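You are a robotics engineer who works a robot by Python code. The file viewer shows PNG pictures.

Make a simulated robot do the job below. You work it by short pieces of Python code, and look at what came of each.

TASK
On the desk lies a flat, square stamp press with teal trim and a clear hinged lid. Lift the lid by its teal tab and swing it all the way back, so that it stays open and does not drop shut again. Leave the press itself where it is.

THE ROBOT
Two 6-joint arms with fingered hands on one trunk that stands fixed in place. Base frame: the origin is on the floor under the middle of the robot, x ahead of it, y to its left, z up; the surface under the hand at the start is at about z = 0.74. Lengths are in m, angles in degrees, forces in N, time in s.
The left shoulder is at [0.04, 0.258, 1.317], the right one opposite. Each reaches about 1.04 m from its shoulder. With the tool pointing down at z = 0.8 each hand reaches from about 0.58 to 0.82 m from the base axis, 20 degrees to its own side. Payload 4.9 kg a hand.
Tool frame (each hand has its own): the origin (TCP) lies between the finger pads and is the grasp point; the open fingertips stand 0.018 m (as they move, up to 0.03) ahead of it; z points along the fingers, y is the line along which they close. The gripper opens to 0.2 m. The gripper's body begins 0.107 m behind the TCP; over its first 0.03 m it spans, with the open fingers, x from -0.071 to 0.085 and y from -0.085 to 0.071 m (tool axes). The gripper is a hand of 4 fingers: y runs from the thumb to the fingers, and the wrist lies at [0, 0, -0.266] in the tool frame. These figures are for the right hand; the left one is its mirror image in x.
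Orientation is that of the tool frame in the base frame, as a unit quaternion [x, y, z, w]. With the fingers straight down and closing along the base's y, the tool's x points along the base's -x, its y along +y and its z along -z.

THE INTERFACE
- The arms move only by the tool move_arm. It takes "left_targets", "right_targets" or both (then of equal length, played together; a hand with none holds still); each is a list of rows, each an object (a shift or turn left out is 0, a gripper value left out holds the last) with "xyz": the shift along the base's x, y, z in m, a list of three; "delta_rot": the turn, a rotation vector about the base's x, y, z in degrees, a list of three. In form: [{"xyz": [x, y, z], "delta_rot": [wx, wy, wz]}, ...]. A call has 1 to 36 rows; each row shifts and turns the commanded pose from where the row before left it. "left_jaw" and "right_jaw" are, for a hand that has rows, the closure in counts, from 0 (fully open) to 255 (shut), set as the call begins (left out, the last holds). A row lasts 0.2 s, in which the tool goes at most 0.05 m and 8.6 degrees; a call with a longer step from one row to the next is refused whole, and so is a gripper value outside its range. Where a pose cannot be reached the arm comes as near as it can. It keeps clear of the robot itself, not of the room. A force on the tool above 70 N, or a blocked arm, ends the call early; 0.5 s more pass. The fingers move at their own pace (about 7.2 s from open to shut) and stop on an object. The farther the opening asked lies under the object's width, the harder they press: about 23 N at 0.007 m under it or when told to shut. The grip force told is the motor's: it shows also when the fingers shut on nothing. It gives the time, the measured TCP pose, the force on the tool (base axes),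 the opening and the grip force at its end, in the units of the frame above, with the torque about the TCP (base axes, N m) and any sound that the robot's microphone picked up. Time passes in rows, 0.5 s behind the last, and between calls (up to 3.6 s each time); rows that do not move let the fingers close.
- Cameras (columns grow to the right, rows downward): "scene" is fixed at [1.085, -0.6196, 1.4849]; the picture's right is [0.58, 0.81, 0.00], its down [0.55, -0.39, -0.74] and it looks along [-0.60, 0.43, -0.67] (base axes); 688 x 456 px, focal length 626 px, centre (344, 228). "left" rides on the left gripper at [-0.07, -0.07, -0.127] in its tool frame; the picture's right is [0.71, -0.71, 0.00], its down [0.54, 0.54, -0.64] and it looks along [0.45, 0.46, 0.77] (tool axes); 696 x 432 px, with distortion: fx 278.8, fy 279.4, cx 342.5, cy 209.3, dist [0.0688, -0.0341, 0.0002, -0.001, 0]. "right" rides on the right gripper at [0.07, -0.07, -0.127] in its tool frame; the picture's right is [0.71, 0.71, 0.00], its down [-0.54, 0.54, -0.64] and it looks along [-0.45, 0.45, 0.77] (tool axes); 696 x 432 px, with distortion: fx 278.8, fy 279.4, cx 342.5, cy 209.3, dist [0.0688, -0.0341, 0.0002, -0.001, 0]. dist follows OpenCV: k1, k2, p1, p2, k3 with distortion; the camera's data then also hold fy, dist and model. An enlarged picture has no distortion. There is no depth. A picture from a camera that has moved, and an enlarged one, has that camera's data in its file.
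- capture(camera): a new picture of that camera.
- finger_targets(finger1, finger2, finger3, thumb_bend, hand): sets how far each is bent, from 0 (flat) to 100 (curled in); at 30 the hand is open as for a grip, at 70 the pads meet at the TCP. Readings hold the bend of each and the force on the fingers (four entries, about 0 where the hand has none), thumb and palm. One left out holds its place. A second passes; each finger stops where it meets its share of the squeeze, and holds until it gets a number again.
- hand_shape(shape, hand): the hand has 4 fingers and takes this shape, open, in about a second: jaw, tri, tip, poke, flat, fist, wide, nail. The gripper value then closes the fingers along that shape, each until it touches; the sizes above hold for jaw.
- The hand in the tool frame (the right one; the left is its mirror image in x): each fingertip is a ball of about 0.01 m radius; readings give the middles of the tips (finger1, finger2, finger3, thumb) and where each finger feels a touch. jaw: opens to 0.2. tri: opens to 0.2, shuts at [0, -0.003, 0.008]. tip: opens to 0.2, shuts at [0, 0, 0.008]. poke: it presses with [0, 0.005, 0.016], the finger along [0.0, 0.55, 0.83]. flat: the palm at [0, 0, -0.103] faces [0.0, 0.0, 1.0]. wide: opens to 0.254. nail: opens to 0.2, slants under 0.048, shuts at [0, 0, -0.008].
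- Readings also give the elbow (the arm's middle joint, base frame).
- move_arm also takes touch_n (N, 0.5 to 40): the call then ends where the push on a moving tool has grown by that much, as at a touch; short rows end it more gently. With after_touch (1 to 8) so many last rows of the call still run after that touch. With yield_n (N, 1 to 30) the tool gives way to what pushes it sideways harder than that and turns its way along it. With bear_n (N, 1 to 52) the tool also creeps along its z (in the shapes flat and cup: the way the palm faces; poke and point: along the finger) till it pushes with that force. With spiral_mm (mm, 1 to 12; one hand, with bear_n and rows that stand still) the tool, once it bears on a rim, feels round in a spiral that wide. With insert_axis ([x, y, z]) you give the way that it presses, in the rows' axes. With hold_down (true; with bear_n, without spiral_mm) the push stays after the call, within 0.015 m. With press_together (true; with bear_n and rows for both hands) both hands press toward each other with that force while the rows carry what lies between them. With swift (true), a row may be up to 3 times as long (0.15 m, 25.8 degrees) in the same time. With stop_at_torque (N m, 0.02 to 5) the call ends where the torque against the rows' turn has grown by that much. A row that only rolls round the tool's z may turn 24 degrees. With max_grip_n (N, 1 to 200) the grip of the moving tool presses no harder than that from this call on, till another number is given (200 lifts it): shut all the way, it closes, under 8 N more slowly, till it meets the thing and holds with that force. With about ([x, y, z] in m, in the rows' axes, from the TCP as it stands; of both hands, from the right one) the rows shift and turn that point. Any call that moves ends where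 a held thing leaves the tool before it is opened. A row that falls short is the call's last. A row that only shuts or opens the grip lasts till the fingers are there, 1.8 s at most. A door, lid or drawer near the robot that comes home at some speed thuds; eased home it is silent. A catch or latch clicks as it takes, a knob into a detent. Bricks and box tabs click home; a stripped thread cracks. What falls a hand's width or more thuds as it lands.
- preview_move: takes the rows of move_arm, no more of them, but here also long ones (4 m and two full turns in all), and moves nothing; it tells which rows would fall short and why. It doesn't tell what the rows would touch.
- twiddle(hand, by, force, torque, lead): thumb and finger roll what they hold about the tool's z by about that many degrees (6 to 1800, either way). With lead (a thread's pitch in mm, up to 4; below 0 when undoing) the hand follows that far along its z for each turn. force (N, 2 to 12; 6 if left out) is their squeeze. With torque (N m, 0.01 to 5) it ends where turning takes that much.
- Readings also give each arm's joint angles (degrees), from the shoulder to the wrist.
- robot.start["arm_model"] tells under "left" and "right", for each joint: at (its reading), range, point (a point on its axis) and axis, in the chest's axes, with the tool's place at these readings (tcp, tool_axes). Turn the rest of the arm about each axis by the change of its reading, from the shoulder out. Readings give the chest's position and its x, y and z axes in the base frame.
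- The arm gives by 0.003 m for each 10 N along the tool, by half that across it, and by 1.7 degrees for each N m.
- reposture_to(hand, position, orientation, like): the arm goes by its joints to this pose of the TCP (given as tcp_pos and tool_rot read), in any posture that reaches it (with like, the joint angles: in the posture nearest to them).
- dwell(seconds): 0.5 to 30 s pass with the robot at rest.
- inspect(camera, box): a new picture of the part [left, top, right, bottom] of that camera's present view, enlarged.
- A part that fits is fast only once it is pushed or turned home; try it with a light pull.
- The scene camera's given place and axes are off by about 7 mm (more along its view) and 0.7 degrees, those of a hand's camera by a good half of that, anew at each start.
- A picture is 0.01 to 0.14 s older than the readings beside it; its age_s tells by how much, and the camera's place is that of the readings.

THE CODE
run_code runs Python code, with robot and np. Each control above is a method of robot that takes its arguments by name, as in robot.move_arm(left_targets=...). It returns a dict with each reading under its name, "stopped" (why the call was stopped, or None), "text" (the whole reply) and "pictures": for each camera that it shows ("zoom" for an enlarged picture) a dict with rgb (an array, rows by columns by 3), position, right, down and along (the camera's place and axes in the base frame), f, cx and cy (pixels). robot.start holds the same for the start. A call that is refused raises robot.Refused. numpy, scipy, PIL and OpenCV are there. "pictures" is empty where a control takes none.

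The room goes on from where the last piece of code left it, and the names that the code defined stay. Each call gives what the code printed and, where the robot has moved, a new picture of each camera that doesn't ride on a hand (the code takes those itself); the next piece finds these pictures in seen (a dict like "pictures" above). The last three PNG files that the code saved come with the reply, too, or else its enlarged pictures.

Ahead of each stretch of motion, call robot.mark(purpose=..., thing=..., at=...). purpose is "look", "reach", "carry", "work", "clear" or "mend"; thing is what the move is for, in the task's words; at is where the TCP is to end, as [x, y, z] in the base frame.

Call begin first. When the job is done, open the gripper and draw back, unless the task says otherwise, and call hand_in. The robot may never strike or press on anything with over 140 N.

Request:
begin()

```text
The code runs in /workdir/runs/start0.
t: 0.0
left_tcp_pos: [0.7532, 0.0069, 1.0943]
left_tool_rot: [0.22, 0.975, 0.0, 0.0]
left_wrist_force: [-0.4, 0.1, 0.0]
left_torque: [0.0, -0.01, 0.04]
left_width: 0.1997
left_finger_force: 0.0
left_shape: jaw
left_bend: [30.0, 30.0, 30.0, 30.0]
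left_finger forces: [0.0, 0.0, 0.1, 0.1, 0.0, 0.0]
left_fingertips: [[-0.1107, 0.0006, 0.0084], [0.0006, 0.1103, 0.0081], [0.1106, 0.0005, 0.0075], [0.0005, -0.1105, 0.0075]]
left_joint angles: [75.1, -20.2, 0.0, 33.5, 49.3, -141.0, 136.9]
left_elbow: [0.386, 0.1284, 1.2587]
right_tcp_pos: [0.4873, -0.5539, 1.0454]
right_tool_rot: [0.22, 0.975, -0.001, 0.001]
right_wrist_force: [0.7, 0.0, -0.7]
right_torque: [0.01, 0.02, -0.01]
right_width: 0.2
right_finger_force: 0.0
right_shape: jaw
right_bend: [30.0, 30.0, 30.0, 30.0]
right_finger forces: [0.0, 0.1, 0.0, 0.0, 0.0, 0.1]
right_fingertips: [[0.1092, -0.0007, 0.0079], [0.0003, 0.1093, 0.0084], [-0.1098, -0.0002, 0.0078], [0.0001, -0.1101, 0.0076]]
right_joint angles: [15.6, 67.0, 0.0, 102.2, 126.2, -142.1, 3.0]
right_elbow: [0.1118, -0.6043, 1.1858]
chest position: [0.0002, 0.0007, 1.3179]
chest axes: [[1.0, 0.0, 0.0], [0.0, 1.0, 0.0], [0.0, 0.0, 1.0]]
at 0 s; pictures: scene
```

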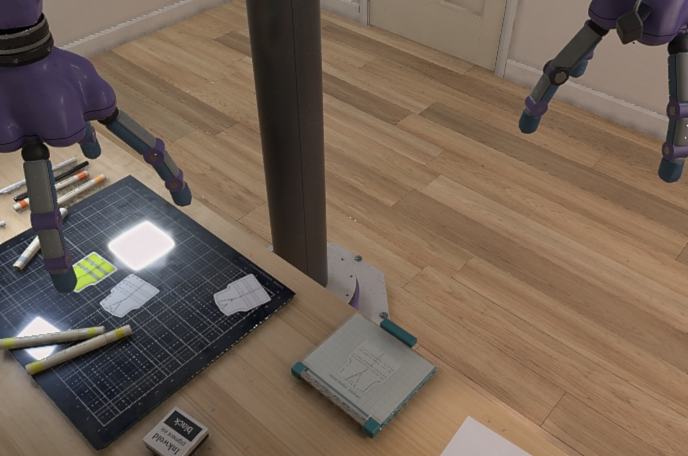

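```python
from PIL import Image
import json
print(robot.start.keys())
p=robot.start['pictures']['scene']
print({k:v for k,v in p.items() if k!='rgb'})
r=robot.inspect(camera='scene',box=[280,300,450,450])
z=r['pictures']['zoom']; print({k:v for k,v in z.items() if k!='rgb'}, z['rgb'].shape)
Image.fromarray(z['rgb']).save('z.png')
zs=z
for c in ['left','right']:
    r=robot.capture(camera=c)
    q=r['pictures'][c]; print({k:v for k,v in q.items() if k!='rgb'})
    Image.fromarray(q['rgb']).save(c+'.png')
    globals()['pic0_'+c]=q
print(robot.start['arm_model'])
```

```text
dict_keys(['stopped', 'text', 't', 'left_tcp_pos', 'left_tool_rot', 'left_wrist_force', 'left_torque', 'left_width', 'left_finger_force', 'left_shape', 'left_bend', 'left_finger forces', 'left_fingertips', 'left_joint angles', 'left_elbow', 'right_tcp_pos', 'right_tool_rot', 'right_wrist_force', 'right_torque', 'right_width', 'right_finger_force', 'right_shape', 'right_bend', 'right_finger forces', 'right_fingertips', 'right_joint angles', 'right_elbow', 'chest position', 'chest axes', 'pictures', 'arm_model'])
{'position': array([ 1.085 , -0.6196,  1.4849]), 'right': array([0.5825, 0.8128, 0.    ]), 'down': array([ 0.5485, -0.3931, -0.738 ]), 'along': array([-0.5999,  0.4299, -0.6748]), 'f': 626.4, 'cx': 344.0, 'cy': 228.0, 'age_s': 0.041}
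{'position': array([ 1.085 , -0.6196,  1.4849]), 'right': array([0.5825, 0.8128, 0.    ]), 'down': array([ 0.5485, -0.3931, -0.738 ]), 'along': array([-0.5999,  0.4299, -0.6748]), 'f': 1904.3, 'cx': 280.2, 'cy': -218.9, 'age_s': 0.041} (456, 688, 3)
{'position': array([ 0.7851, -0.0847,  1.2209]), 'right': array([-9.428e-01, -3.332e-01,  3.000e-04]), 'down': array([-0.2549,  0.722 ,  0.6432]), 'along': array([-0.2146,  0.6064, -0.7657]), 'f': 278.8, 'cx': 342.5, 'cy': 209.3, 'fy': 279.4, 'dist': array([ 0.0688, -0.0341,  0.0002, -0.001 ,  0.    ]), 'model': 'radial', 'age_s': 0.04}
{'position': array([ 0.3946, -0.5866,  1.1735]), 'right': array([-0.3329,  0.943 , -0.0015]), 'down': array([0.7215, 0.2558, 0.6435]), 'along': array([ 0.6072,  0.213 , -0.7655]), 'f': 278.8, 'cx': 342.5, 'cy': 209.3, 'fy': 279.4, 'dist': array([ 0.0688, -0.0341,  0.0002, -0.001 ,  0.    ]), 'model': 'radial', 'age_s': 0.025}
{'left': {'at': [75.09, -20.23, 0.0, 33.51, 49.28, -140.99, 136.95], 'range': [[-66.0, 170.0], [-23.0, 147.0], [0.0, 0.0], [2.0, 144.0], [-164.0, 164.0], [-164.0, 164.0], [-172.0, 172.0]], 'point': [[0.04, 0.1817, 0.0], [0.04, 0.2581, 0.0], [0.1415, 0.2194, -0.027], [0.3868, 0.1291, -0.0584], [0.5105, 0.0861, -0.0469], [0.7534, 0.0081, 0.043], [0.7534, 0.0081, -0.012]], 'axis': [[0.0, -1.0, 0.0], [0.2573, 0.0, 0.9663], [0.0, 0.0, 0.0], [-0.3342, -0.9383, 0.089], [-0.898, 0.2883, -0.3323], [-0.8257, -0.2606, 0.5003], [0.0002, -0.0002, 1.0]], 'slides': [False, False, False, False, False, False, False], 'tcp': [0.7534, 0.0081, -0.2227], 'tool_axes': [[-0.9022, 0.4313, 0.0003], [0.4313, 0.9022, 0.0001], [-0.0002, 0.0002, -1.0]]}, 'right': {'at': [15.62, 67.04, 0.0, 102.19, 126.21, -142.12, 3.01], 'range': [[-66.0, 170.0], [-23.0, 147.0], [0.0, 0.0], [2.0, 144.0], [-164.0, 164.0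], [-164.0, 164.0], [-172.0, 172.0]], 'point': [[0.04, -0.1817, 0.0], [0.04, -0.2581, 0.0], [0.0518, -0.3612, -0.0421], [0.1107, -0.6017, -0.1314], [0.2378, -0.6064, -0.098], [0.4865, -0.5538, -0.0053], [0.4865, -0.5539, -0.0603]], 'axis': [[0.0, -1.0, 0.0], [-0.9631, 0.0, -0.2692], [0.0, 0.0, 0.0], [-0.2479, -0.3901, 0.8868], [0.9192, 0.1945, 0.3425], [0.8004, -0.3319, -0.4992], [0.001, -0.0004, -1.0]], 'slides': [False, False, False, False, False, False, False], 'tcp': [0.4867, -0.5539, -0.271], 'tool_axes': [[-0.9023, 0.4311, -0.0011], [0.4311, 0.9023, 0.0001], [0.001, -0.0004, -1.0]]}}
at 0 s; pictures: z.png, left.png, right.png
```

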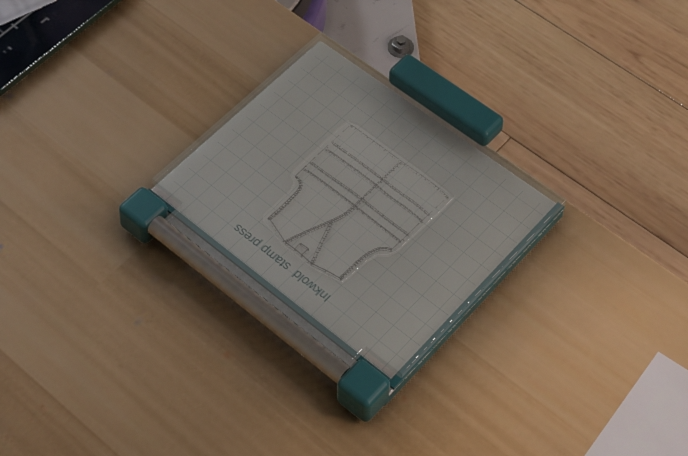

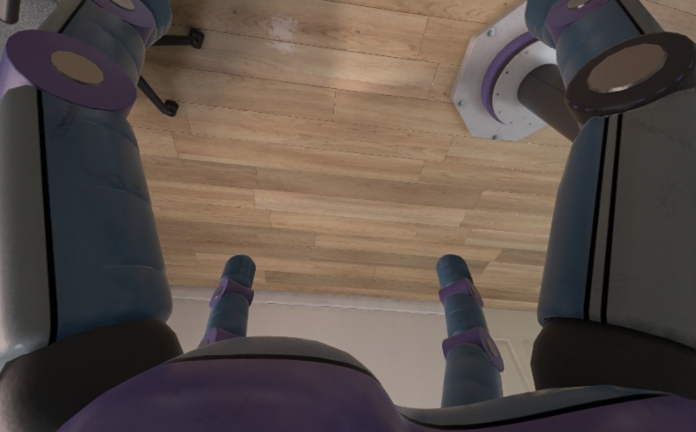

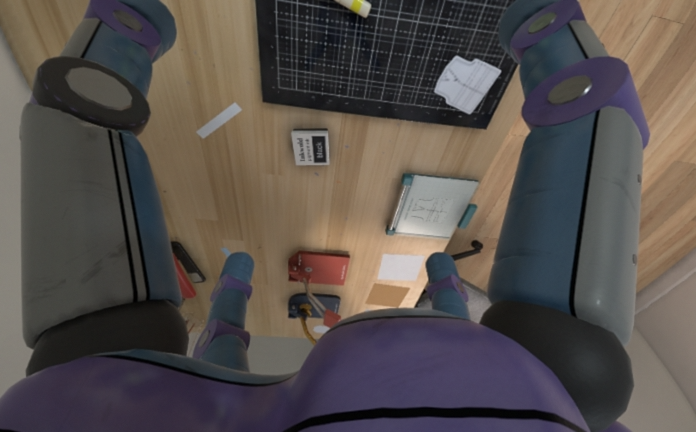

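```python
r=robot.inspect(camera='right',box=[370,160,500,250])
zr=r['pictures']['zoom']; print({k:v for k,v in zr.items() if k!='rgb'}, zr['rgb'].shape)
Image.fromarray(zr['rgb']).resize((1392,864),Image.LANCZOS).save('zr.png')
r=robot.inspect(camera='scene',box=[345,300,459,376])
zs1=r['pictures']['zoom']; print({k:v for k,v in zs1.items() if k!='rgb'})
Image.fromarray(zs1['rgb']).resize((1376,912),Image.LANCZOS).save('zs1.png')
Image.fromarray(zs['rgb']).resize((1376,912),Image.LANCZOS).save('zs.png')
```

```text
{'position': array([ 0.3946, -0.5866,  1.1735]), 'right': array([-0.3329,  0.943 , -0.0015]), 'down': array([0.7215, 0.2558, 0.6435]), 'along': array([ 0.6072,  0.213 , -0.7655]), 'f': 1350.9, 'cx': -93.9, 'cy': 237.6, 'age_s': 0.025} (434, 696, 3)
{'position': array([ 1.085 , -0.6196,  1.4849]), 'right': array([0.5825, 0.8128, 0.    ]), 'down': array([ 0.5485, -0.3931, -0.738 ]), 'along': array([-0.5999,  0.4299, -0.6748]), 'f': 3758.5, 'cx': -4.0, 'cy': -432.0, 'age_s': 0.041}
at 0 s; pictures: zr.png, zs1.png, zs.png
```

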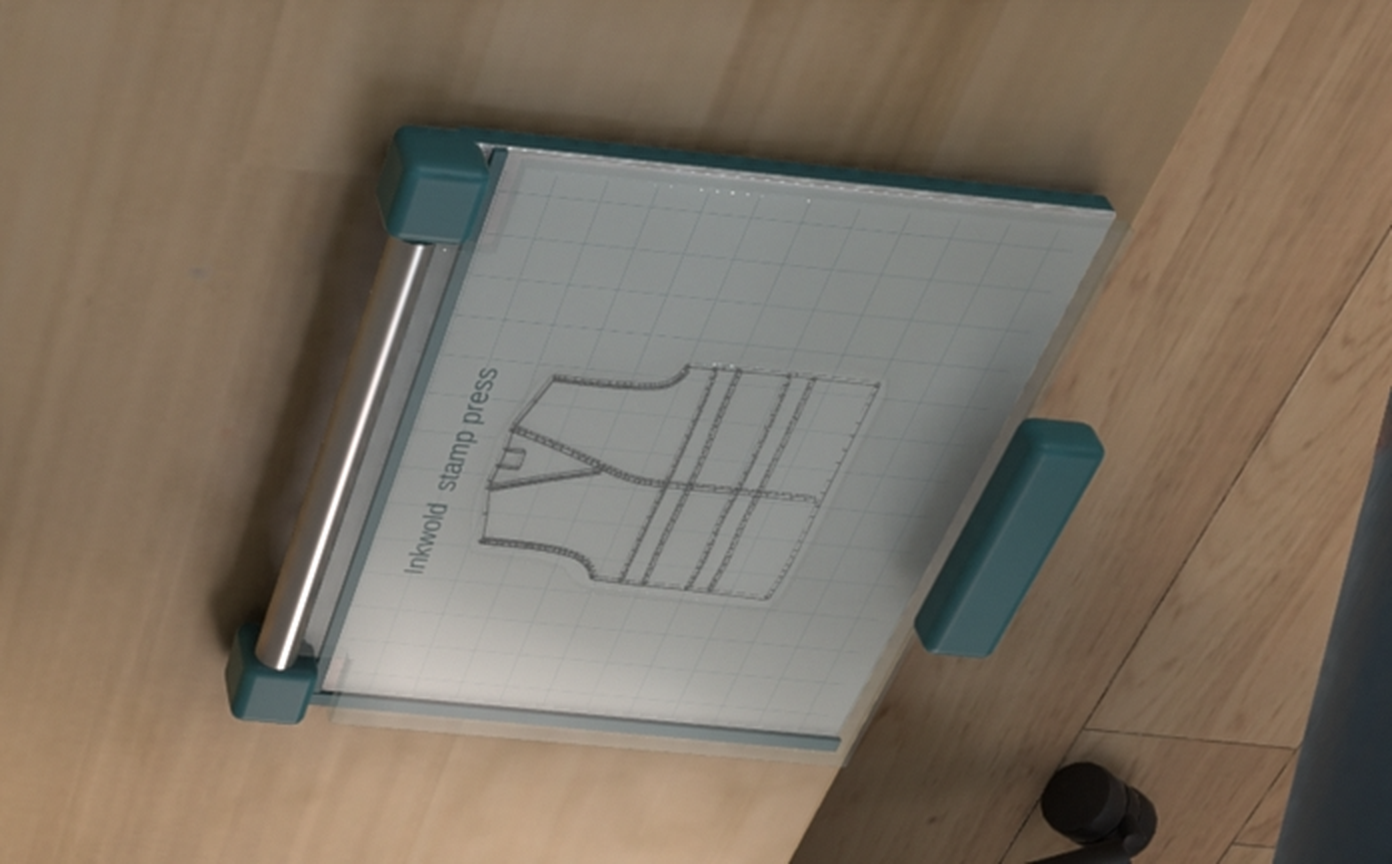

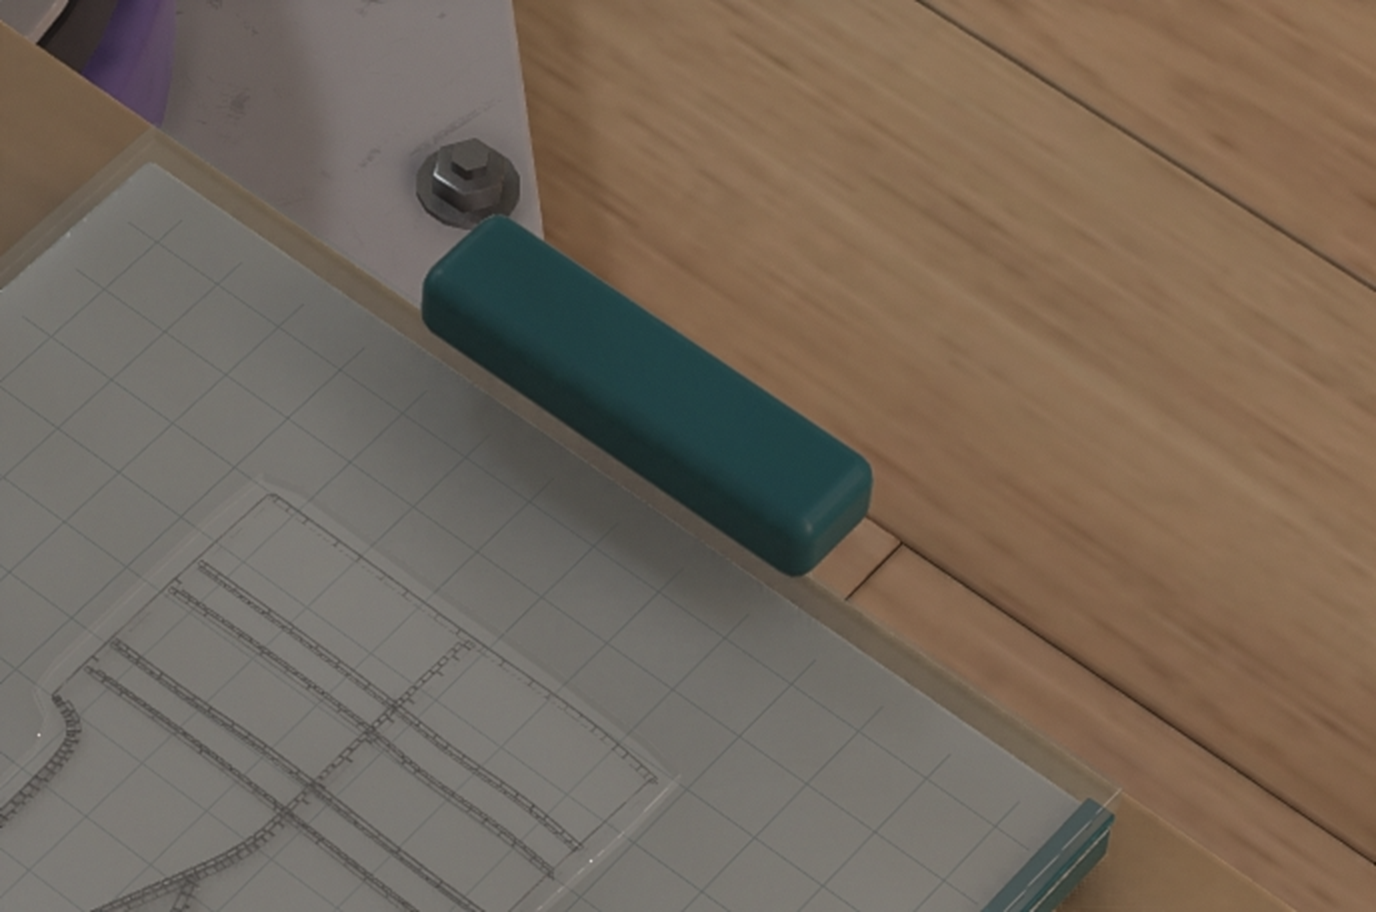

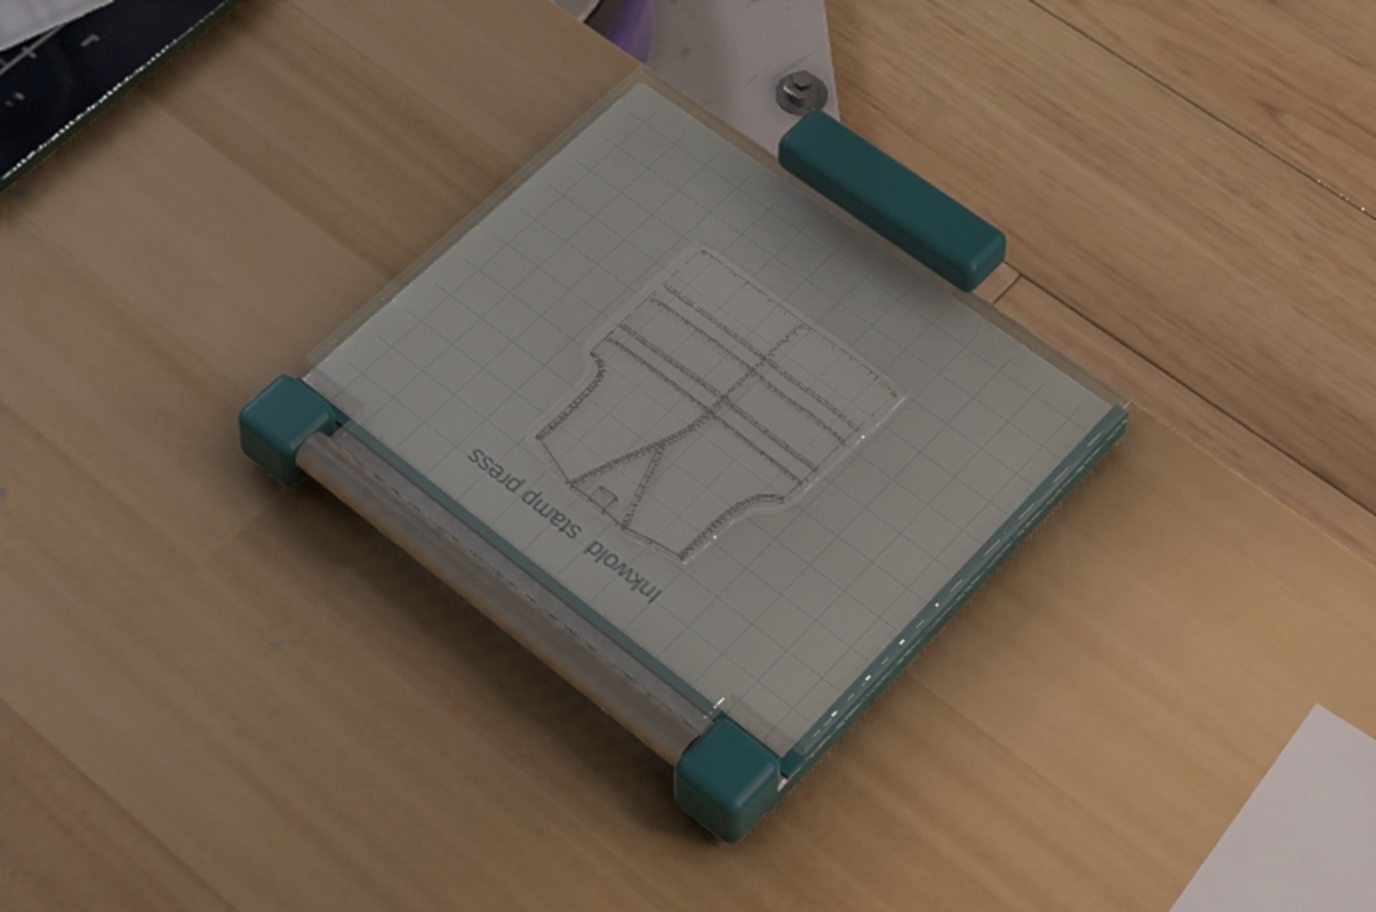

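```python
def ray(p,u,v):
    d=p['along']+p['right']*(u-p['cx'])/p['f']+p['down']*(v-p['cy'])/p.get('fy',p['f'])
    return np.array(p['position']),d/np.linalg.norm(d)
def tri(rs):
    A=np.zeros((3,3));b=np.zeros(3)
    for o,d in rs:
        M=np.eye(3)-np.outer(d,d);A+=M;b+=M@o
    x=np.linalg.solve(A,b)
    return x,[np.linalg.norm(np.cross(x-o,d)) for o,d in rs]
def proj(p,X):
    d=np.array(X)-p['position'];z=d@p['along']
    return np.array([p['cx']+p['f']*(d@p['right'])/z,p['cy']+p.get('fy',p['f'])*(d@p['down'])/z])
def onz(p,u,v,z):
    o,d=ray(p,u,v);return o+d*(z-o[2])/d[2]
C={'vestA':((880,384),(703,250)),'vestB':((768,598),(898,397)),'sh1':((553,378),(538,437)),'sh2':((482,541),(683,559)),
'base':((1114,212),(641,82)),'rail':((838,742),(1122,408)),
'tab_in1':((1040,450),(784,146)),'tab_out1':((1101,455),(817,112)),'tab_out2':((988,655),(1003,238)),'tab_in2':((930,650),(970,266)),
'h1':((440,205),(288,412)),'h2':((275,697),(728,765))}
np.set_printoptions(precision=4,suppress=True)
for k,(a,b) in C.items():
    x,e=tri([ray(zr,a[0]/2,a[1]*434/864),ray(zs,b[0]/2,b[1]/2)]);print(k,x,np.round(e,4))
```

```text
vestA [ 0.6444 -0.2638  0.7388] [0.0034 0.0034]
vestB [ 0.7044 -0.2522  0.7382] [0.0034 0.0034]
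sh1 [ 0.665  -0.3279  0.7395] [0.0037 0.0037]
sh2 [ 0.7101 -0.3197  0.7387] [0.0035 0.0035]
base [ 0.5929 -0.2443  0.7377] [0.0035 0.0035]
rail [ 0.7379 -0.2124  0.739 ] [0.0037 0.0037]
tab_in1 [ 0.6396 -0.2353  0.7537] [0.0028 0.0028]
tab_out1 [ 0.6364 -0.2228  0.7541] [0.0031 0.0031]
tab_out2 [ 0.692  -0.2106  0.7539] [0.0031 0.0031]
tab_in2 [ 0.6944 -0.2233  0.7547] [0.0036 0.0036]
h1 [ 0.6301 -0.3738  0.7473] [0.0036 0.0036]
h2 [ 0.7603 -0.3459  0.7476] [0.0035 0.0035]
at 0 s; pictures: none, as the robot has not moved
```

```python
from scipy.spatial.transform import Rotation as Rot
S=robot.start; sc=S['pictures']['scene']
tipsT=np.array([[.11,0,.008],[0,.11,.008],[-.11,0,.008],[0,-.11,.008]])
tipsW={}
for h in ['left','right']:
    R=Rot.from_quat(S[h+'_tool_rot']).as_matrix()
    for i,t in enumerate(tipsT):
        X=np.array(S[h+'_tcp_pos'])+R@t; tipsW[h,i]=X; print(h,i,X,proj(sc,X))
from PIL import ImageDraw
tz={};ims=[]
for k,X in tipsW.items():
    u,v=proj(sc,X)
    if 0<u<688 and 0<v<456:
        l=int(np.clip(u-57,0,688-114));t=int(np.clip(v-38,0,456-76))
        q=robot.inspect(camera='scene',box=[l,t,l+114,t+76])['pictures']['zoom'];tz[k]=q
        c=proj(q,X);rad=q['f']*0.01/((X-q['position'])@q['along'])
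        im=Image.fromarray(q['rgb']);d=ImageDraw.Draw(im);d.ellipse([c[0]-rad,c[1]-rad,c[0]+rad,c[1]+rad],outline='red');d.text((5,5),str(k));ims.append(im);print(k,c,rad)
W=Image.new('RGB',(688*2,456*3))
for i,im in enumerate(ims):W.paste(im,((i%2)*688,(i//2)*456))
W.save('tips.png')
```

```text
left 0 [0.6539 0.0541 1.0863] [571.2365  69.2187]
left 1 [0.8004 0.1062 1.0863] [697.4837 105.3032]
left 2 [ 0.8525 -0.0403  1.0863] [663.5763 169.838 ]
left 3 [ 0.706  -0.0924  1.0863] [523.9408 123.1988]
right 0 [ 0.388  -0.5067  1.0371] [ 87.9777 149.5747]
right 1 [ 0.5345 -0.4546  1.0372] [177.8719 195.5638]
right 2 [ 0.5867 -0.6012  1.0377] [ 60.6923 278.9068]
right 3 [ 0.4401 -0.6533  1.0376] [-30.4089 218.3602]
('left', 0) [345.4555 229.2867] 45.98924695131065
('left', 2) [541.5089 233.0187] 57.16761597488176
('left', 3) [349.6737 229.1762] 51.985907146482354
('right', 0) [349.8251 231.4359] 48.88525168241582
('right', 1) [349.2049 231.3776] 53.44515889370129
('right', 2) [348.1088 233.4488] 61.74806686104103
at 0 s; pictures: tips.png
```

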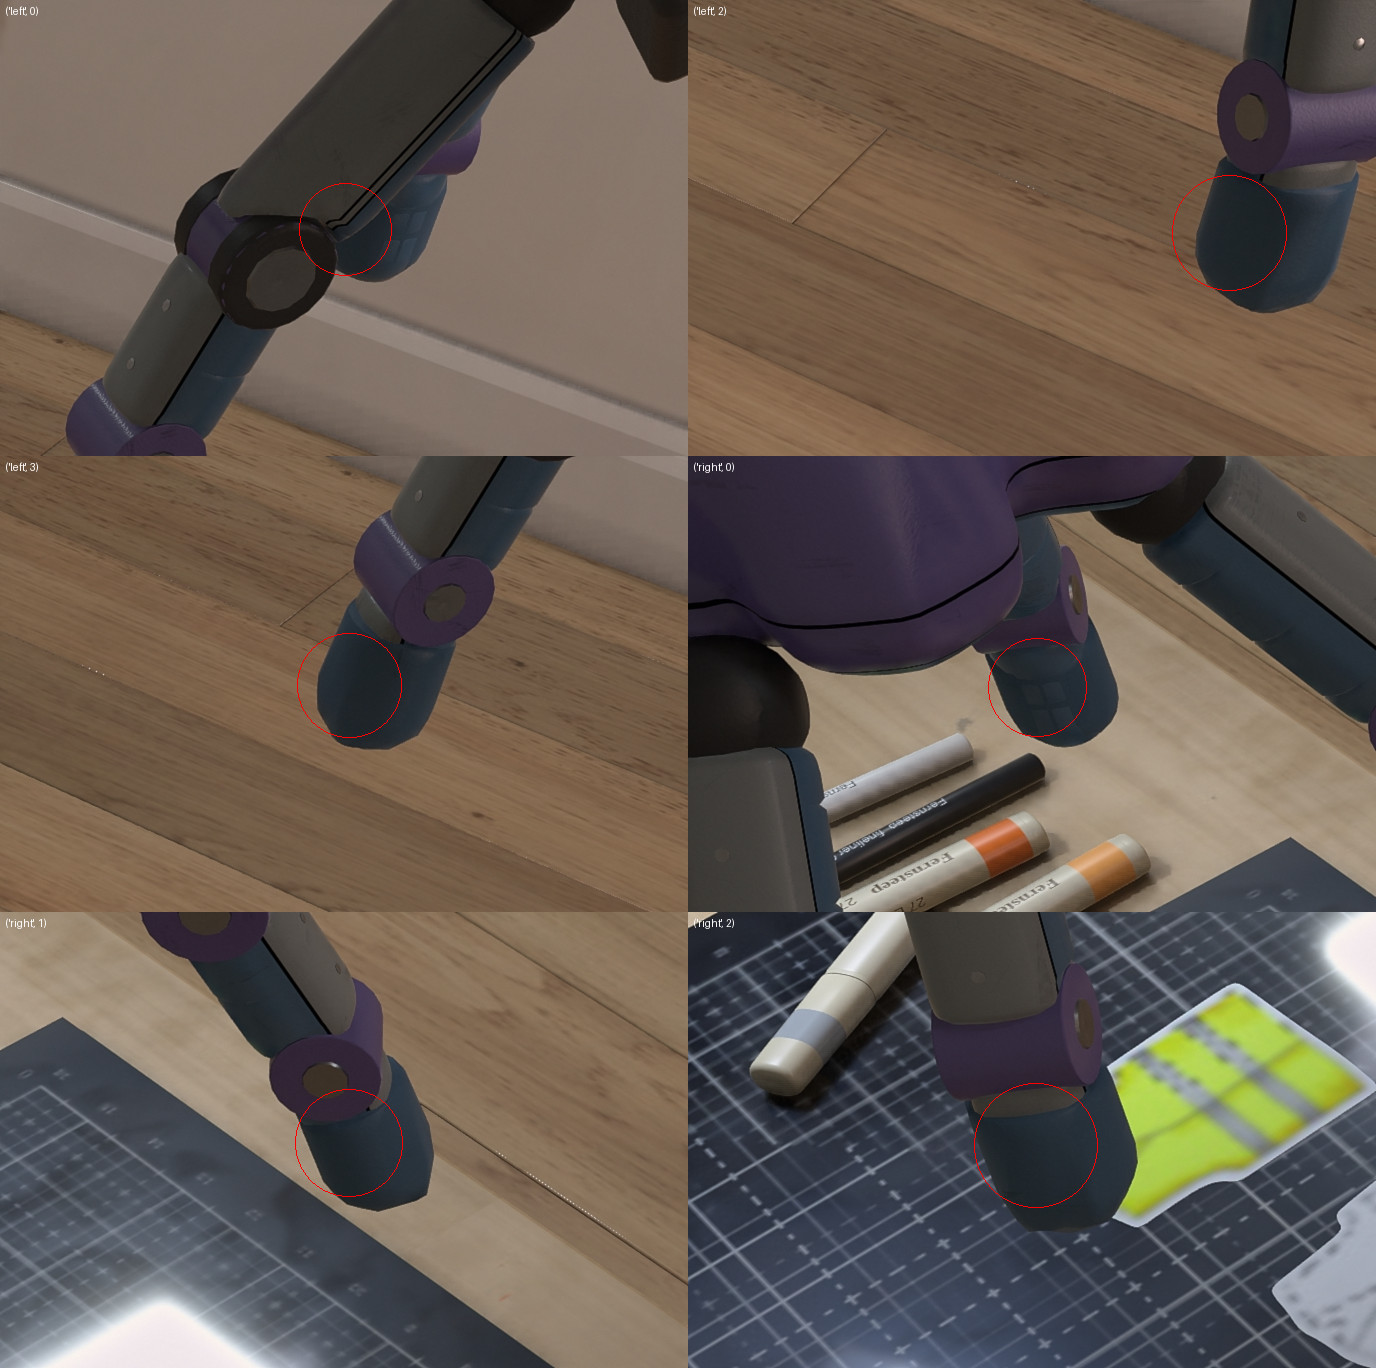

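```python
import cv2
def projd(p,X):
    d=np.array(X)-p['position'];c=np.array([[d@p['right'],d@p['down'],d@p['along']]])
    K=np.array([[p['f'],0,p['cx']],[0,p.get('fy',p['f']),p['cy']],[0,0,1]])
    return cv2.projectPoints(c,np.zeros(3),np.zeros(3),K,np.array(p.get('dist',np.zeros(5)),float))[0].ravel()
ims=[];tzr={}
for i in [1,2]:
    X=tipsW['right',i];u,v=projd(pic0_right,X)
    l=int(u-58);t=int(v-36)
    q=robot.inspect(camera='right',box=[l,t,l+116,t+72])['pictures']['zoom'];tzr[i]=q
    c=proj(q,X);rad=q['f']*0.01/((X-q['position'])@q['along'])
    im=Image.fromarray(q['rgb']);d=ImageDraw.Draw(im);d.ellipse([c[0]-rad,c[1]-rad,c[0]+rad,c[1]+rad],outline='red');ims.append(im);print(i,c,rad)
W=Image.new('RGB',(696*2,440))
for i,im in enumerate(ims):W.paste(im,(i*696,0))
W.save('tips.png')
zs2=robot.inspect(camera='scene',box=[320,376,434,452])['pictures']['zoom']
zs3=robot.inspect(camera='scene',box=[275,335,389,411])['pictures']['zoom']
def br(a,g=0.7): return (255*(a/255.)**g).astype(np.uint8)
Image.fromarray(br(zs2['rgb'])).resize((1376,912),Image.LANCZOS).save('zs2.png')
Image.fromarray(br(zs3['rgb'])).resize((1376,912),Image.LANCZOS).save('zs3.png')
```

```text
1 [354.8067 219.6975] 77.92680886618932
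2 [350.2074 222.6335] 77.99160205643433
at 0 s; pictures: tips.png, zs2.png, zs3.png
```

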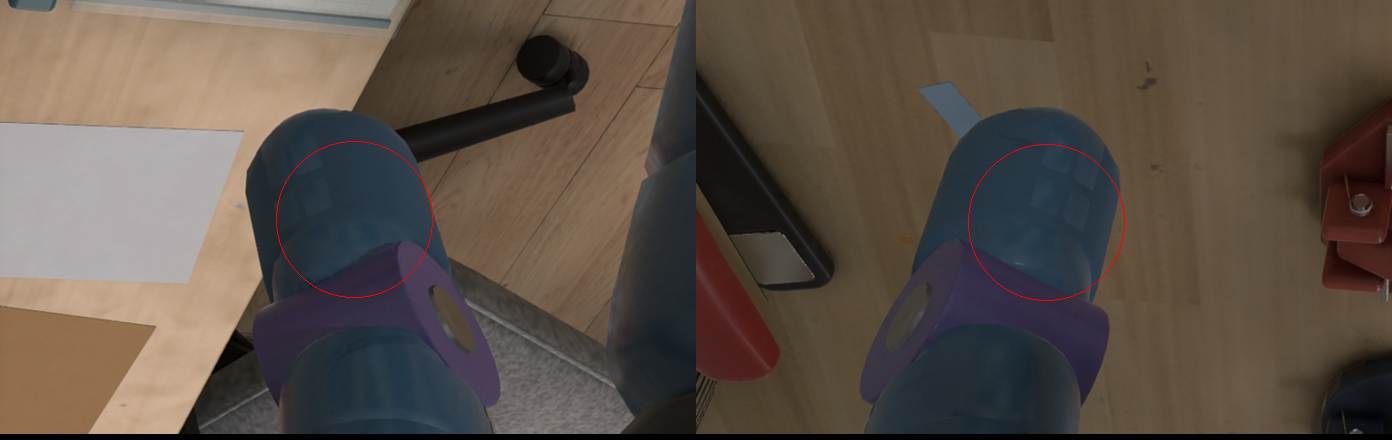

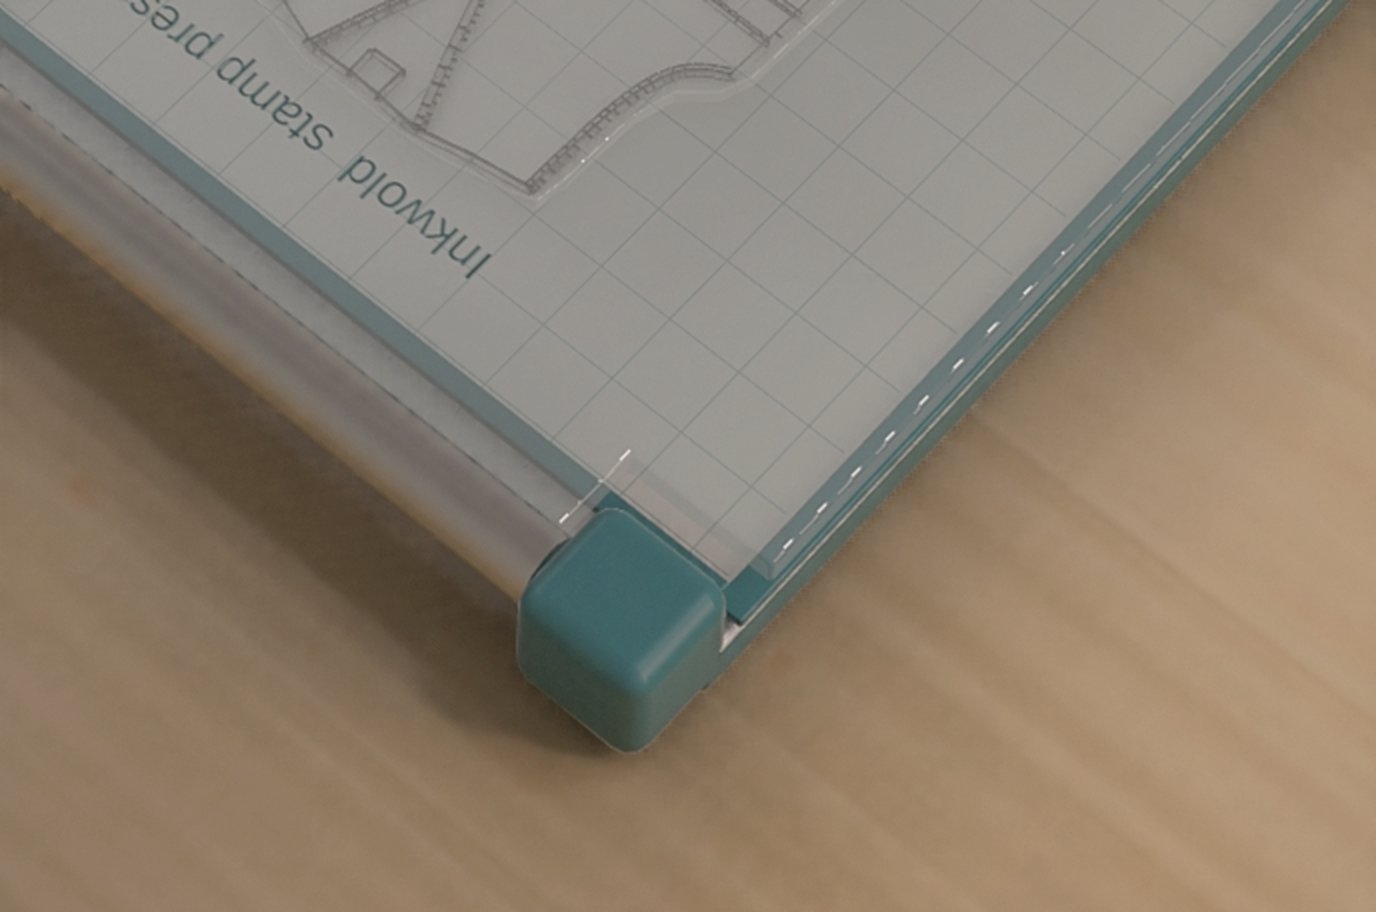

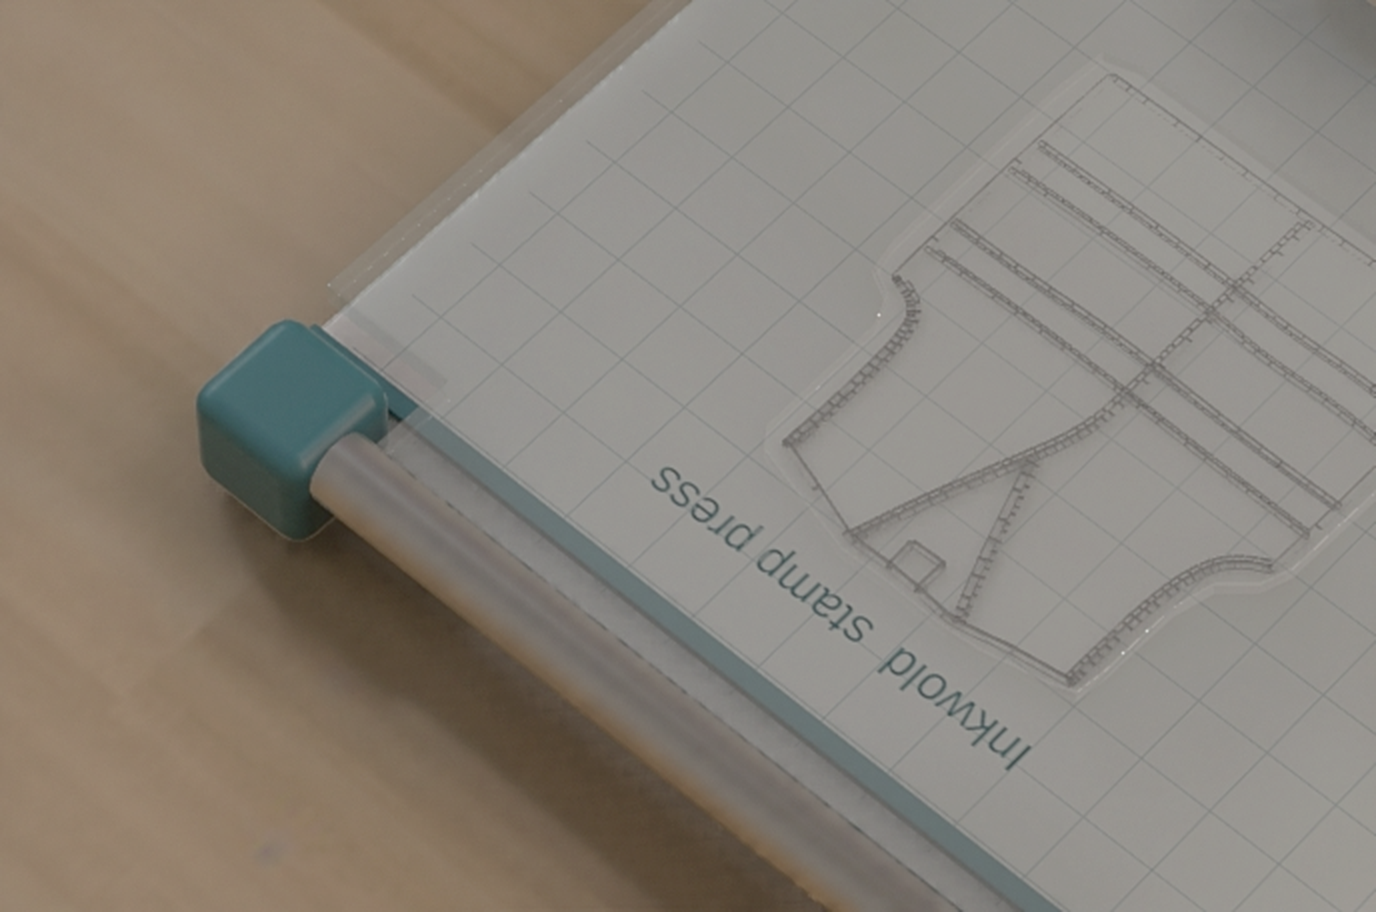

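```python
from scipy.optimize import least_squares
def corr(p,c):
    B=np.array([p['right'],p['down'],p['along']]).T
    U,_,Vt=np.linalg.svd(B);B=U@Vt
    B2=B@Rot.from_rotvec(c[3:]).as_matrix()
    q=dict(p);q['position']=p['position']+B@c[:3];q['right'],q['down'],q['along']=B2.T;return q
obs=[] # (cam,pic,name,uv,sigma)
for k,(a,b) in C.items():
    s=1 if k[:2] in('ve','sh','ba') else 3
    obs.append(('r',zr,k,np.array([a[0]/2,a[1]*434/864]),s));obs.append(('s',zs,k,np.array(b)/2,s))
known=[('s',tz['left',0],tipsW['left',0],(380,232),7),('s',tz['left',2],tipsW['left',2],(578,250),7),('s',tz['left',3],tipsW['left',3],(376,238),7),
('s',tz['right',0],tipsW['right',0],(378,239),6),('s',tz['right',1],tipsW['right',1],(376,243),6),('s',tz['right',2],tipsW['right',2],(380,251),6),
('r',tzr[1],tipsW['right',1],(335,192),7),('r',tzr[2],tipsW['right',2],(339,192),7)]
def BA(obs,known):
    names=sorted({o[2] for o in obs})
    X0=[tri([ray(o[1],*o[3]) for o in obs if o[2]==n])[0] for n in names]
    def f(x):
        cs={'s':x[:6],'r':x[6:12]};P=dict(zip(names,x[12:].reshape(-1,3)))
        r=[x[:3]/np.array([.005,.005,.008]),x[3:6]/np.radians(.5),x[6:9]/.003,x[9:12]/np.radians(.3)]
        for c,p,n,uv,s in obs:r.append((proj(corr(p,cs[c]),P[n])-uv)/s)
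        for c,p,X,uv,s in known:r.append((proj(corr(p,cs[c]),X)-uv)/s)
        return np.concatenate(r)
    s=least_squares(f,np.r_[np.zeros(12),np.ravel(X0)],x_scale=0.001)
    return {'s':s.x[:6],'r':s.x[6:12]},dict(zip(names,s.x[12:].reshape(-1,3))),s
cs,P,s=BA(obs,known)
print(cs,s.cost);print(s.fun[-16:])
for k in P:print(k,P[k])
H=(P['h1']+P['h2'])/2-[0,0,.006];u=P['h2']-P['h1'];u[2]=0;u/=np.linalg.norm(u);n=np.cross([0,0,1],u);ez=np.array([0,0,1.])
T=np.mean([P[k] for k in P if k.startswith('tab')],0)
print(H,u,np.degrees(np.arctan2(u[1],u[0])),T,(T-H)@u,(T-H)@n,(T-H)[2])
sh=np.array([.04,-.2581,0])+S['chest position']
for th in [0,90,120,150,165,175,180]:
    t=np.radians(th);G=H+(0.143*np.cos(t)-0.007*np.sin(t))*n+(0.143*np.sin(t)+0.007*np.cos(t))*ez
    print(th,G,[round(np.linalg.norm(G+0.285*(np.sin(np.radians(a))*n+np.cos(np.radians(a))*ez)-sh),3) for a in [0,5,10,15]])
m=S['arm_model']['right'];pt=np.array(m['point']);print(np.linalg.norm(pt[3]-pt[1]),np.linalg.norm(pt[5]-pt[3]))
```

```text
{'s': array([-0.0012, -0.0046,  0.0006, -0.0035, -0.0056, -0.0003]), 'r': array([ 0.0015,  0.0028, -0.0012, -0.0026,  0.0022, -0.0004])} 2.9057667388425266
[-0.3897  0.3798 -0.0815 -0.5916  0.6237  0.1204  0.0192  0.3707  0.1406
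  0.0102 -0.1489 -0.4741  0.0803 -0.1089 -0.1291  0.3182]
base [ 0.5916 -0.2492  0.7464]
h1 [ 0.6287 -0.3766  0.7552]
h2 [ 0.7578 -0.3484  0.7551]
rail [ 0.735  -0.2167  0.7471]
sh1 [ 0.6631 -0.3311  0.7475]
sh2 [ 0.7078 -0.3227  0.7466]
tab_in1 [ 0.6376 -0.2398  0.7621]
tab_in2 [ 0.6919 -0.2277  0.7628]
tab_out1 [ 0.6345 -0.2275  0.7625]
tab_out2 [ 0.6895 -0.2151  0.762 ]
vestA [ 0.6425 -0.268   0.7472]
vestB [ 0.702  -0.2561  0.7463]
[ 0.6932 -0.3625  0.7491] [0.9769 0.2138 0.    ] 12.344843880234134 [ 0.6634 -0.2275  0.7623] -0.0003118000064134608 0.13821938601395206 0.01320912726766521
0 [ 0.6627 -0.2228  0.7561] [np.float64(0.682), np.float64(0.679), np.float64(0.678), np.float64(0.679)]
90 [ 0.6947 -0.3693  0.8921] [np.float64(0.679), np.float64(0.67), np.float64(0.663), np.float64(0.657)]
120 [ 0.7098 -0.4383  0.8695] [np.float64(0.713), np.float64(0.702), np.float64(0.693), np.float64(0.685)]
150 [ 0.7205 -0.4869  0.8146] [np.float64(0.75), np.float64(0.739), np.float64(0.729), np.float64(0.72)]
165 [ 0.7231 -0.4992  0.7794] [np.float64(0.768), np.float64(0.756), np.float64(0.746), np.float64(0.737)]
175 [ 0.7238 -0.5023  0.7546] [np.float64(0.778), np.float64(0.766), np.float64(0.756), np.float64(0.748)]
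180 [ 0.7238 -0.5022  0.7421] [np.float64(0.782), np.float64(0.771), np.float64(0.761), np.float64(0.752)]
0.37460033368911994 0.3992759196345304
at 0 s; pictures: none, as the robot has not moved
```

```python
def toolR(tilt):
    a=np.radians(tilt);zt=-(np.sin(a)*n+np.cos(a)*ez);return Rot.from_matrix(np.array([np.cross(u,zt),u,zt]).T)
def rows_from(poses):
    return [{'xyz':(b[0]-a[0]).tolist(),'delta_rot':np.degrees((b[1]*a[1].inv()).as_rotvec()).tolist()} for a,b in zip(poses[:-1],poses[1:])]
def line(p0,R0,p1,R1,N):
    w=(R1*R0.inv()).as_rotvec();out=[]
    for i in range(N+1):
        t=i/N;s=t*t*(3-2*t);out.append((p0+(p1-p0)*s,Rot.from_rotvec(w*s)*R0))
    return out
def show(r):
    print('stopped',r['stopped'])
    for k in r:
        if k.startswith('right') or k in('t','sound','sounds'):print(k,r[k])
cmd=(np.array(S['right_tcp_pos']),Rot.from_quat(S['right_tool_rot']))
pre=T+0.003*n;pre[2]=0.83
path=line(*cmd,pre,toolR(0),18)
# dry check of the whole job
chk=[cmd,path[-1]]
for th in [0,45,90,135,165,175]:
    t=np.radians(th);G=H+(0.142*np.cos(t)-0.007*np.sin(t))*n+(0.142*np.sin(t)+0.007*np.cos(t))*ez
    Rk=toolR(7*th/175);chk.append((G-Rk.apply([0,0,.018]),Rk))
print(robot.preview_move(right_targets=rows_from(chk))['text'])
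print(robot.preview_move(right_targets=rows_from(path))['text'])
```

```text
right hand would fall short: row 1 (row 1: joint 5 at its end (1 is at the shoulder); short by 0.36 m and 44.0 degrees; another posture of the arm reaches the last pose)
right fingertips at the last pose, as now bent (base frame): [[0.7, -0.394, 0.752], [0.829, -0.477, 0.765], [0.746, -0.606, 0.778], [0.615, -0.523, 0.765]]
right hand would fall short: row 5, 6, 7, 8, 10 (row 5: joint 5 at its end (1 is at the shoulder); short by 0.01 m and 1.0 degrees; another posture of the arm reaches the last pose)
right fingertips at the last pose, as now bent (base frame): [[0.639, -0.118, 0.823], [0.769, -0.201, 0.823], [0.685, -0.331, 0.823], [0.555, -0.248, 0.822]]
at 0 s; pictures: scene
```

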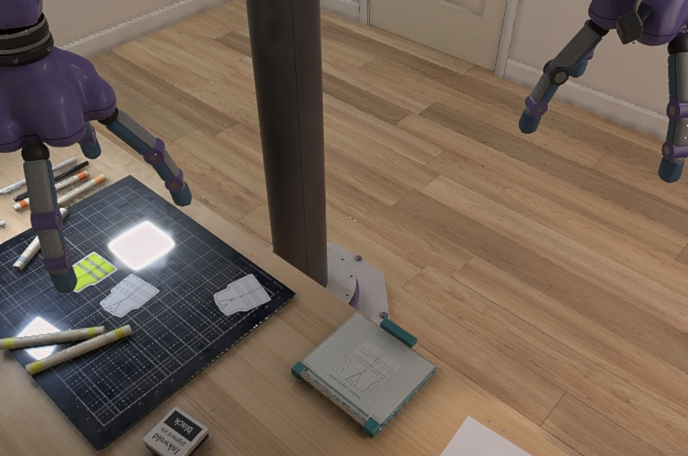

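```python
ax=np.array(m['axis']);q0=np.array(m['at']);rng=np.array(m['range']);chest=np.array([0,0,1.317])
J=[0,1,3,4,5,6]
def fk(q,full=False):
    R=np.eye(3);t=np.zeros(3);pts=[]
    for i in J:
        pts.append(R@pt[i]+t+chest)
        Ri=Rot.from_rotvec(ax[i]/np.linalg.norm(ax[i])*np.radians(q[i]-q0[i])).as_matrix()
        t=t+R@(pt[i]-Ri@pt[i]);R=R@Ri
    p=R@np.array(m['tcp'])+t+chest;Rt=Rot.from_matrix(R@np.array(m['tool_axes']).T)
    return (p,Rt,pts) if full else (p,Rt)
def ik(p,R,q):
    def f(x):
        qq=np.zeros(7);qq[J]=x;a,b=fk(qq);return np.r_[(a-p)*1000,np.degrees((b*R.inv()).as_rotvec())*3]
    s=least_squares(f,q[J]);qq=np.zeros(7);qq[J]=s.x;return qq,np.linalg.norm(s.fun)
q=q0.copy()
for p_,R_ in path:
    q,e=ik(p_,R_,q);print(p_,q.round(0),round(e,1),fk(q,True)[2][2].round(2))
print()
for p_,R_ in chk[2:]:
    q,e=ik(p_,R_,q);print(p_,q.round(0),round(e,1),fk(q,True)[2][2].round(2))
```

```text
[ 0.4873 -0.5539  1.0454] [  16.   67.    0.  102.  126. -142.    3.] 0.0 [ 0.11 -0.6   1.18]
[ 0.4889 -0.551   1.0435] [  16.   66.    0.  102.  126. -144.    5.] 0.0 [ 0.11 -0.6   1.18]
[ 0.4933 -0.5426  1.038 ] [  17.   63.    0.  102.  126. -148.    9.] 0.0 [ 0.12 -0.59  1.16]
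[ 0.5003 -0.5295  1.0294] [  19.   58.    0.  102.  127. -154.   16.] 0.0 [ 0.13 -0.57  1.14]
[ 0.5094 -0.5123  1.0182] [  20.   53.    0.  102.  129. -162.   25.] 0.0 [ 0.15 -0.55  1.12]
[ 0.5204 -0.4918  1.0048] [  22.   47.    0.  102.  136. -175.   40.] 0.0 [ 0.17 -0.53  1.09]
[ 0.5328 -0.4685  0.9896] [  22.   41.    0.  102.  136. -180.   48.] 3.1 [ 0.18 -0.5   1.07]
[ 0.5463 -0.4432  0.973 ] [  23.   36.    0.  102.  130. -180.   51.] 5.8 [ 0.19 -0.48  1.05]
[ 0.5605 -0.4166  0.9556] [  23.   29.    0.  100.  123. -180.   53.] 7.1 [ 0.2  -0.44  1.03]
[ 0.575  -0.3893  0.9377] [  25.   23.    0.   98.  115. -180.   55.] 6.0 [ 0.21 -0.4   1.02]
[ 0.5896 -0.3619  0.9198] [  26.   16.    0.   94.  107. -180.   57.] 1.6 [ 0.23 -0.36  1.01]
[ 0.6038 -0.3353  0.9024] [  28.   11.    0.   91.   87. -165.   46.] 0.0 [ 0.24 -0.33  1.01]
[ 0.6172 -0.31    0.8858] [  28.    7.    0.   87.   74. -156.   41.] 0.0 [ 0.25 -0.3   1.01]
[ 0.6296 -0.2867  0.8706] [  29.    4.    0.   84.   65. -150.   39.] 0.0 [ 0.25 -0.28  1.01]
[ 0.6406 -0.2662  0.8572] [  30.    1.    0.   80.   58. -144.   38.] 0.0 [ 0.26 -0.26  1.01]
[ 0.6497 -0.249   0.846 ] [  31.   -1.    0.   77.   53. -139.   38.] 0.0 [ 0.26 -0.25  1.02]
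[ 0.6567 -0.2359  0.8374] [  32.   -2.    0.   75.   49. -136.   38.] 0.0 [ 0.27 -0.24  1.02]
[ 0.6612 -0.2275  0.8319] [  33.   -3.    0.   73.   47. -134.   38.] 0.0 [ 0.27 -0.24  1.02]
[ 0.6627 -0.2246  0.83  ] [  33.   -4.    0.   72.   46. -133.   38.] 0.0 [ 0.27 -0.23  1.02]

[ 0.6629 -0.2238  0.7741] [  32.   -3.    0.   66.   39. -121.   31.] 0.0 [ 0.26 -0.24  1.02]
[ 0.6727 -0.2687  0.8725] [  36.    0.    0.   74.   53. -141.   42.] 0.0 [ 0.29 -0.26  1.03]
[ 0.6945 -0.3682  0.9091] [  42.   10.    0.   69.   59. -142.   38.] 0.0 [ 0.31 -0.32  1.06]
[ 0.7154 -0.4638  0.8625] [  46.   16.    0.   53.   48. -121.   18.] 0.0 [ 0.32 -0.36  1.09]
[ 0.7225 -0.4962  0.797 ] [  49.   17.    0.   37.   37. -102.    6.] 0.0 [ 0.33 -0.37  1.11]
[ 0.7231 -0.4991  0.7724] [ 51.  17.   0.  30.  33. -95.   3.] 0.0 [ 0.34 -0.36  1.12]
at 0 s; pictures: none, as the robot has not moved
```

```python
qpre,e=ik(pre,toolR(0),np.array([33,-4,0,72,46,-133,38.]))
N=18;path=[]
pa,Ra=fk(q0)
for i in range(N+1):
    t=i/N;s_=t*t*(3-2*t);p_,R_=fk(q0+(qpre-q0)*s_)
    p_=p_+(cmd[0]-pa)*(1-s_);path.append((p_,R_))
path[0]=cmd;path[-1]=(pre,toolR(0))
rows=rows_from(path)
for (p_,R_),rw in zip(path[1:],rows):print(p_,R_.apply([0,0,1]),round(np.linalg.norm(rw['xyz']),3),round(np.linalg.norm(rw['delta_rot']),1))
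print(robot.preview_move(right_targets=rows+rows_from(chk[1:]))['text'])
```

```text
[ 0.4896 -0.5538  1.0428] [ 0.0047  0.001  -1.    ] 0.003 0.8
[ 0.4961 -0.5534  1.0355] [ 0.0148  0.0047 -0.9999] 0.01 2.0
[ 0.5062 -0.552   1.0238] [ 0.0291  0.0102 -0.9995] 0.015 3.1
[ 0.519  -0.5486  1.0083] [ 0.0449  0.0167 -0.9989] 0.02 3.9
[ 0.5339 -0.5423  0.9894] [ 0.0596  0.0236 -0.9979] 0.025 4.5
[ 0.5501 -0.5319  0.9679] [ 0.0711  0.0303 -0.997 ] 0.029 4.9
[ 0.5669 -0.5167  0.9447] [ 0.0778  0.0362 -0.9963] 0.032 5.1
[ 0.5836 -0.496   0.9212] [ 0.0789  0.041  -0.996 ] 0.036 5.0
[ 0.5996 -0.4699  0.8987] [ 0.0745  0.044  -0.9962] 0.038 4.8
[ 0.6144 -0.4389  0.8783] [ 0.0657  0.0449 -0.9968] 0.04 4.4
[ 0.6273 -0.4044  0.8612] [ 0.0538  0.0432 -0.9976] 0.041 3.8
[ 0.6382 -0.368   0.848 ] [ 0.0408  0.039  -0.9984] 0.04 3.3
[ 0.6468 -0.3317  0.8388] [ 0.0282  0.0323 -0.9991] 0.038 2.7
[ 0.6533 -0.2977  0.8332] [ 0.0175  0.0241 -0.9996] 0.035 2.1
[ 0.6578 -0.2682  0.8305] [ 0.0094  0.0154 -0.9998] 0.03 1.6
[ 0.6607 -0.245   0.8298] [ 0.004   0.0075 -1.    ] 0.023 1.1
[ 0.6622 -0.2299  0.8299] [ 0.001  0.002 -1.   ] 0.015 0.7
[ 0.6627 -0.2246  0.83  ] [ 0.  0. -1.] 0.005 0.2
every row is in reach
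right fingertips at the last pose, as now bent (base frame): [[0.7, -0.394, 0.752], [0.829, -0.477, 0.765], [0.746, -0.606, 0.778], [0.615, -0.523, 0.765]]
at 0 s; pictures: scene
```

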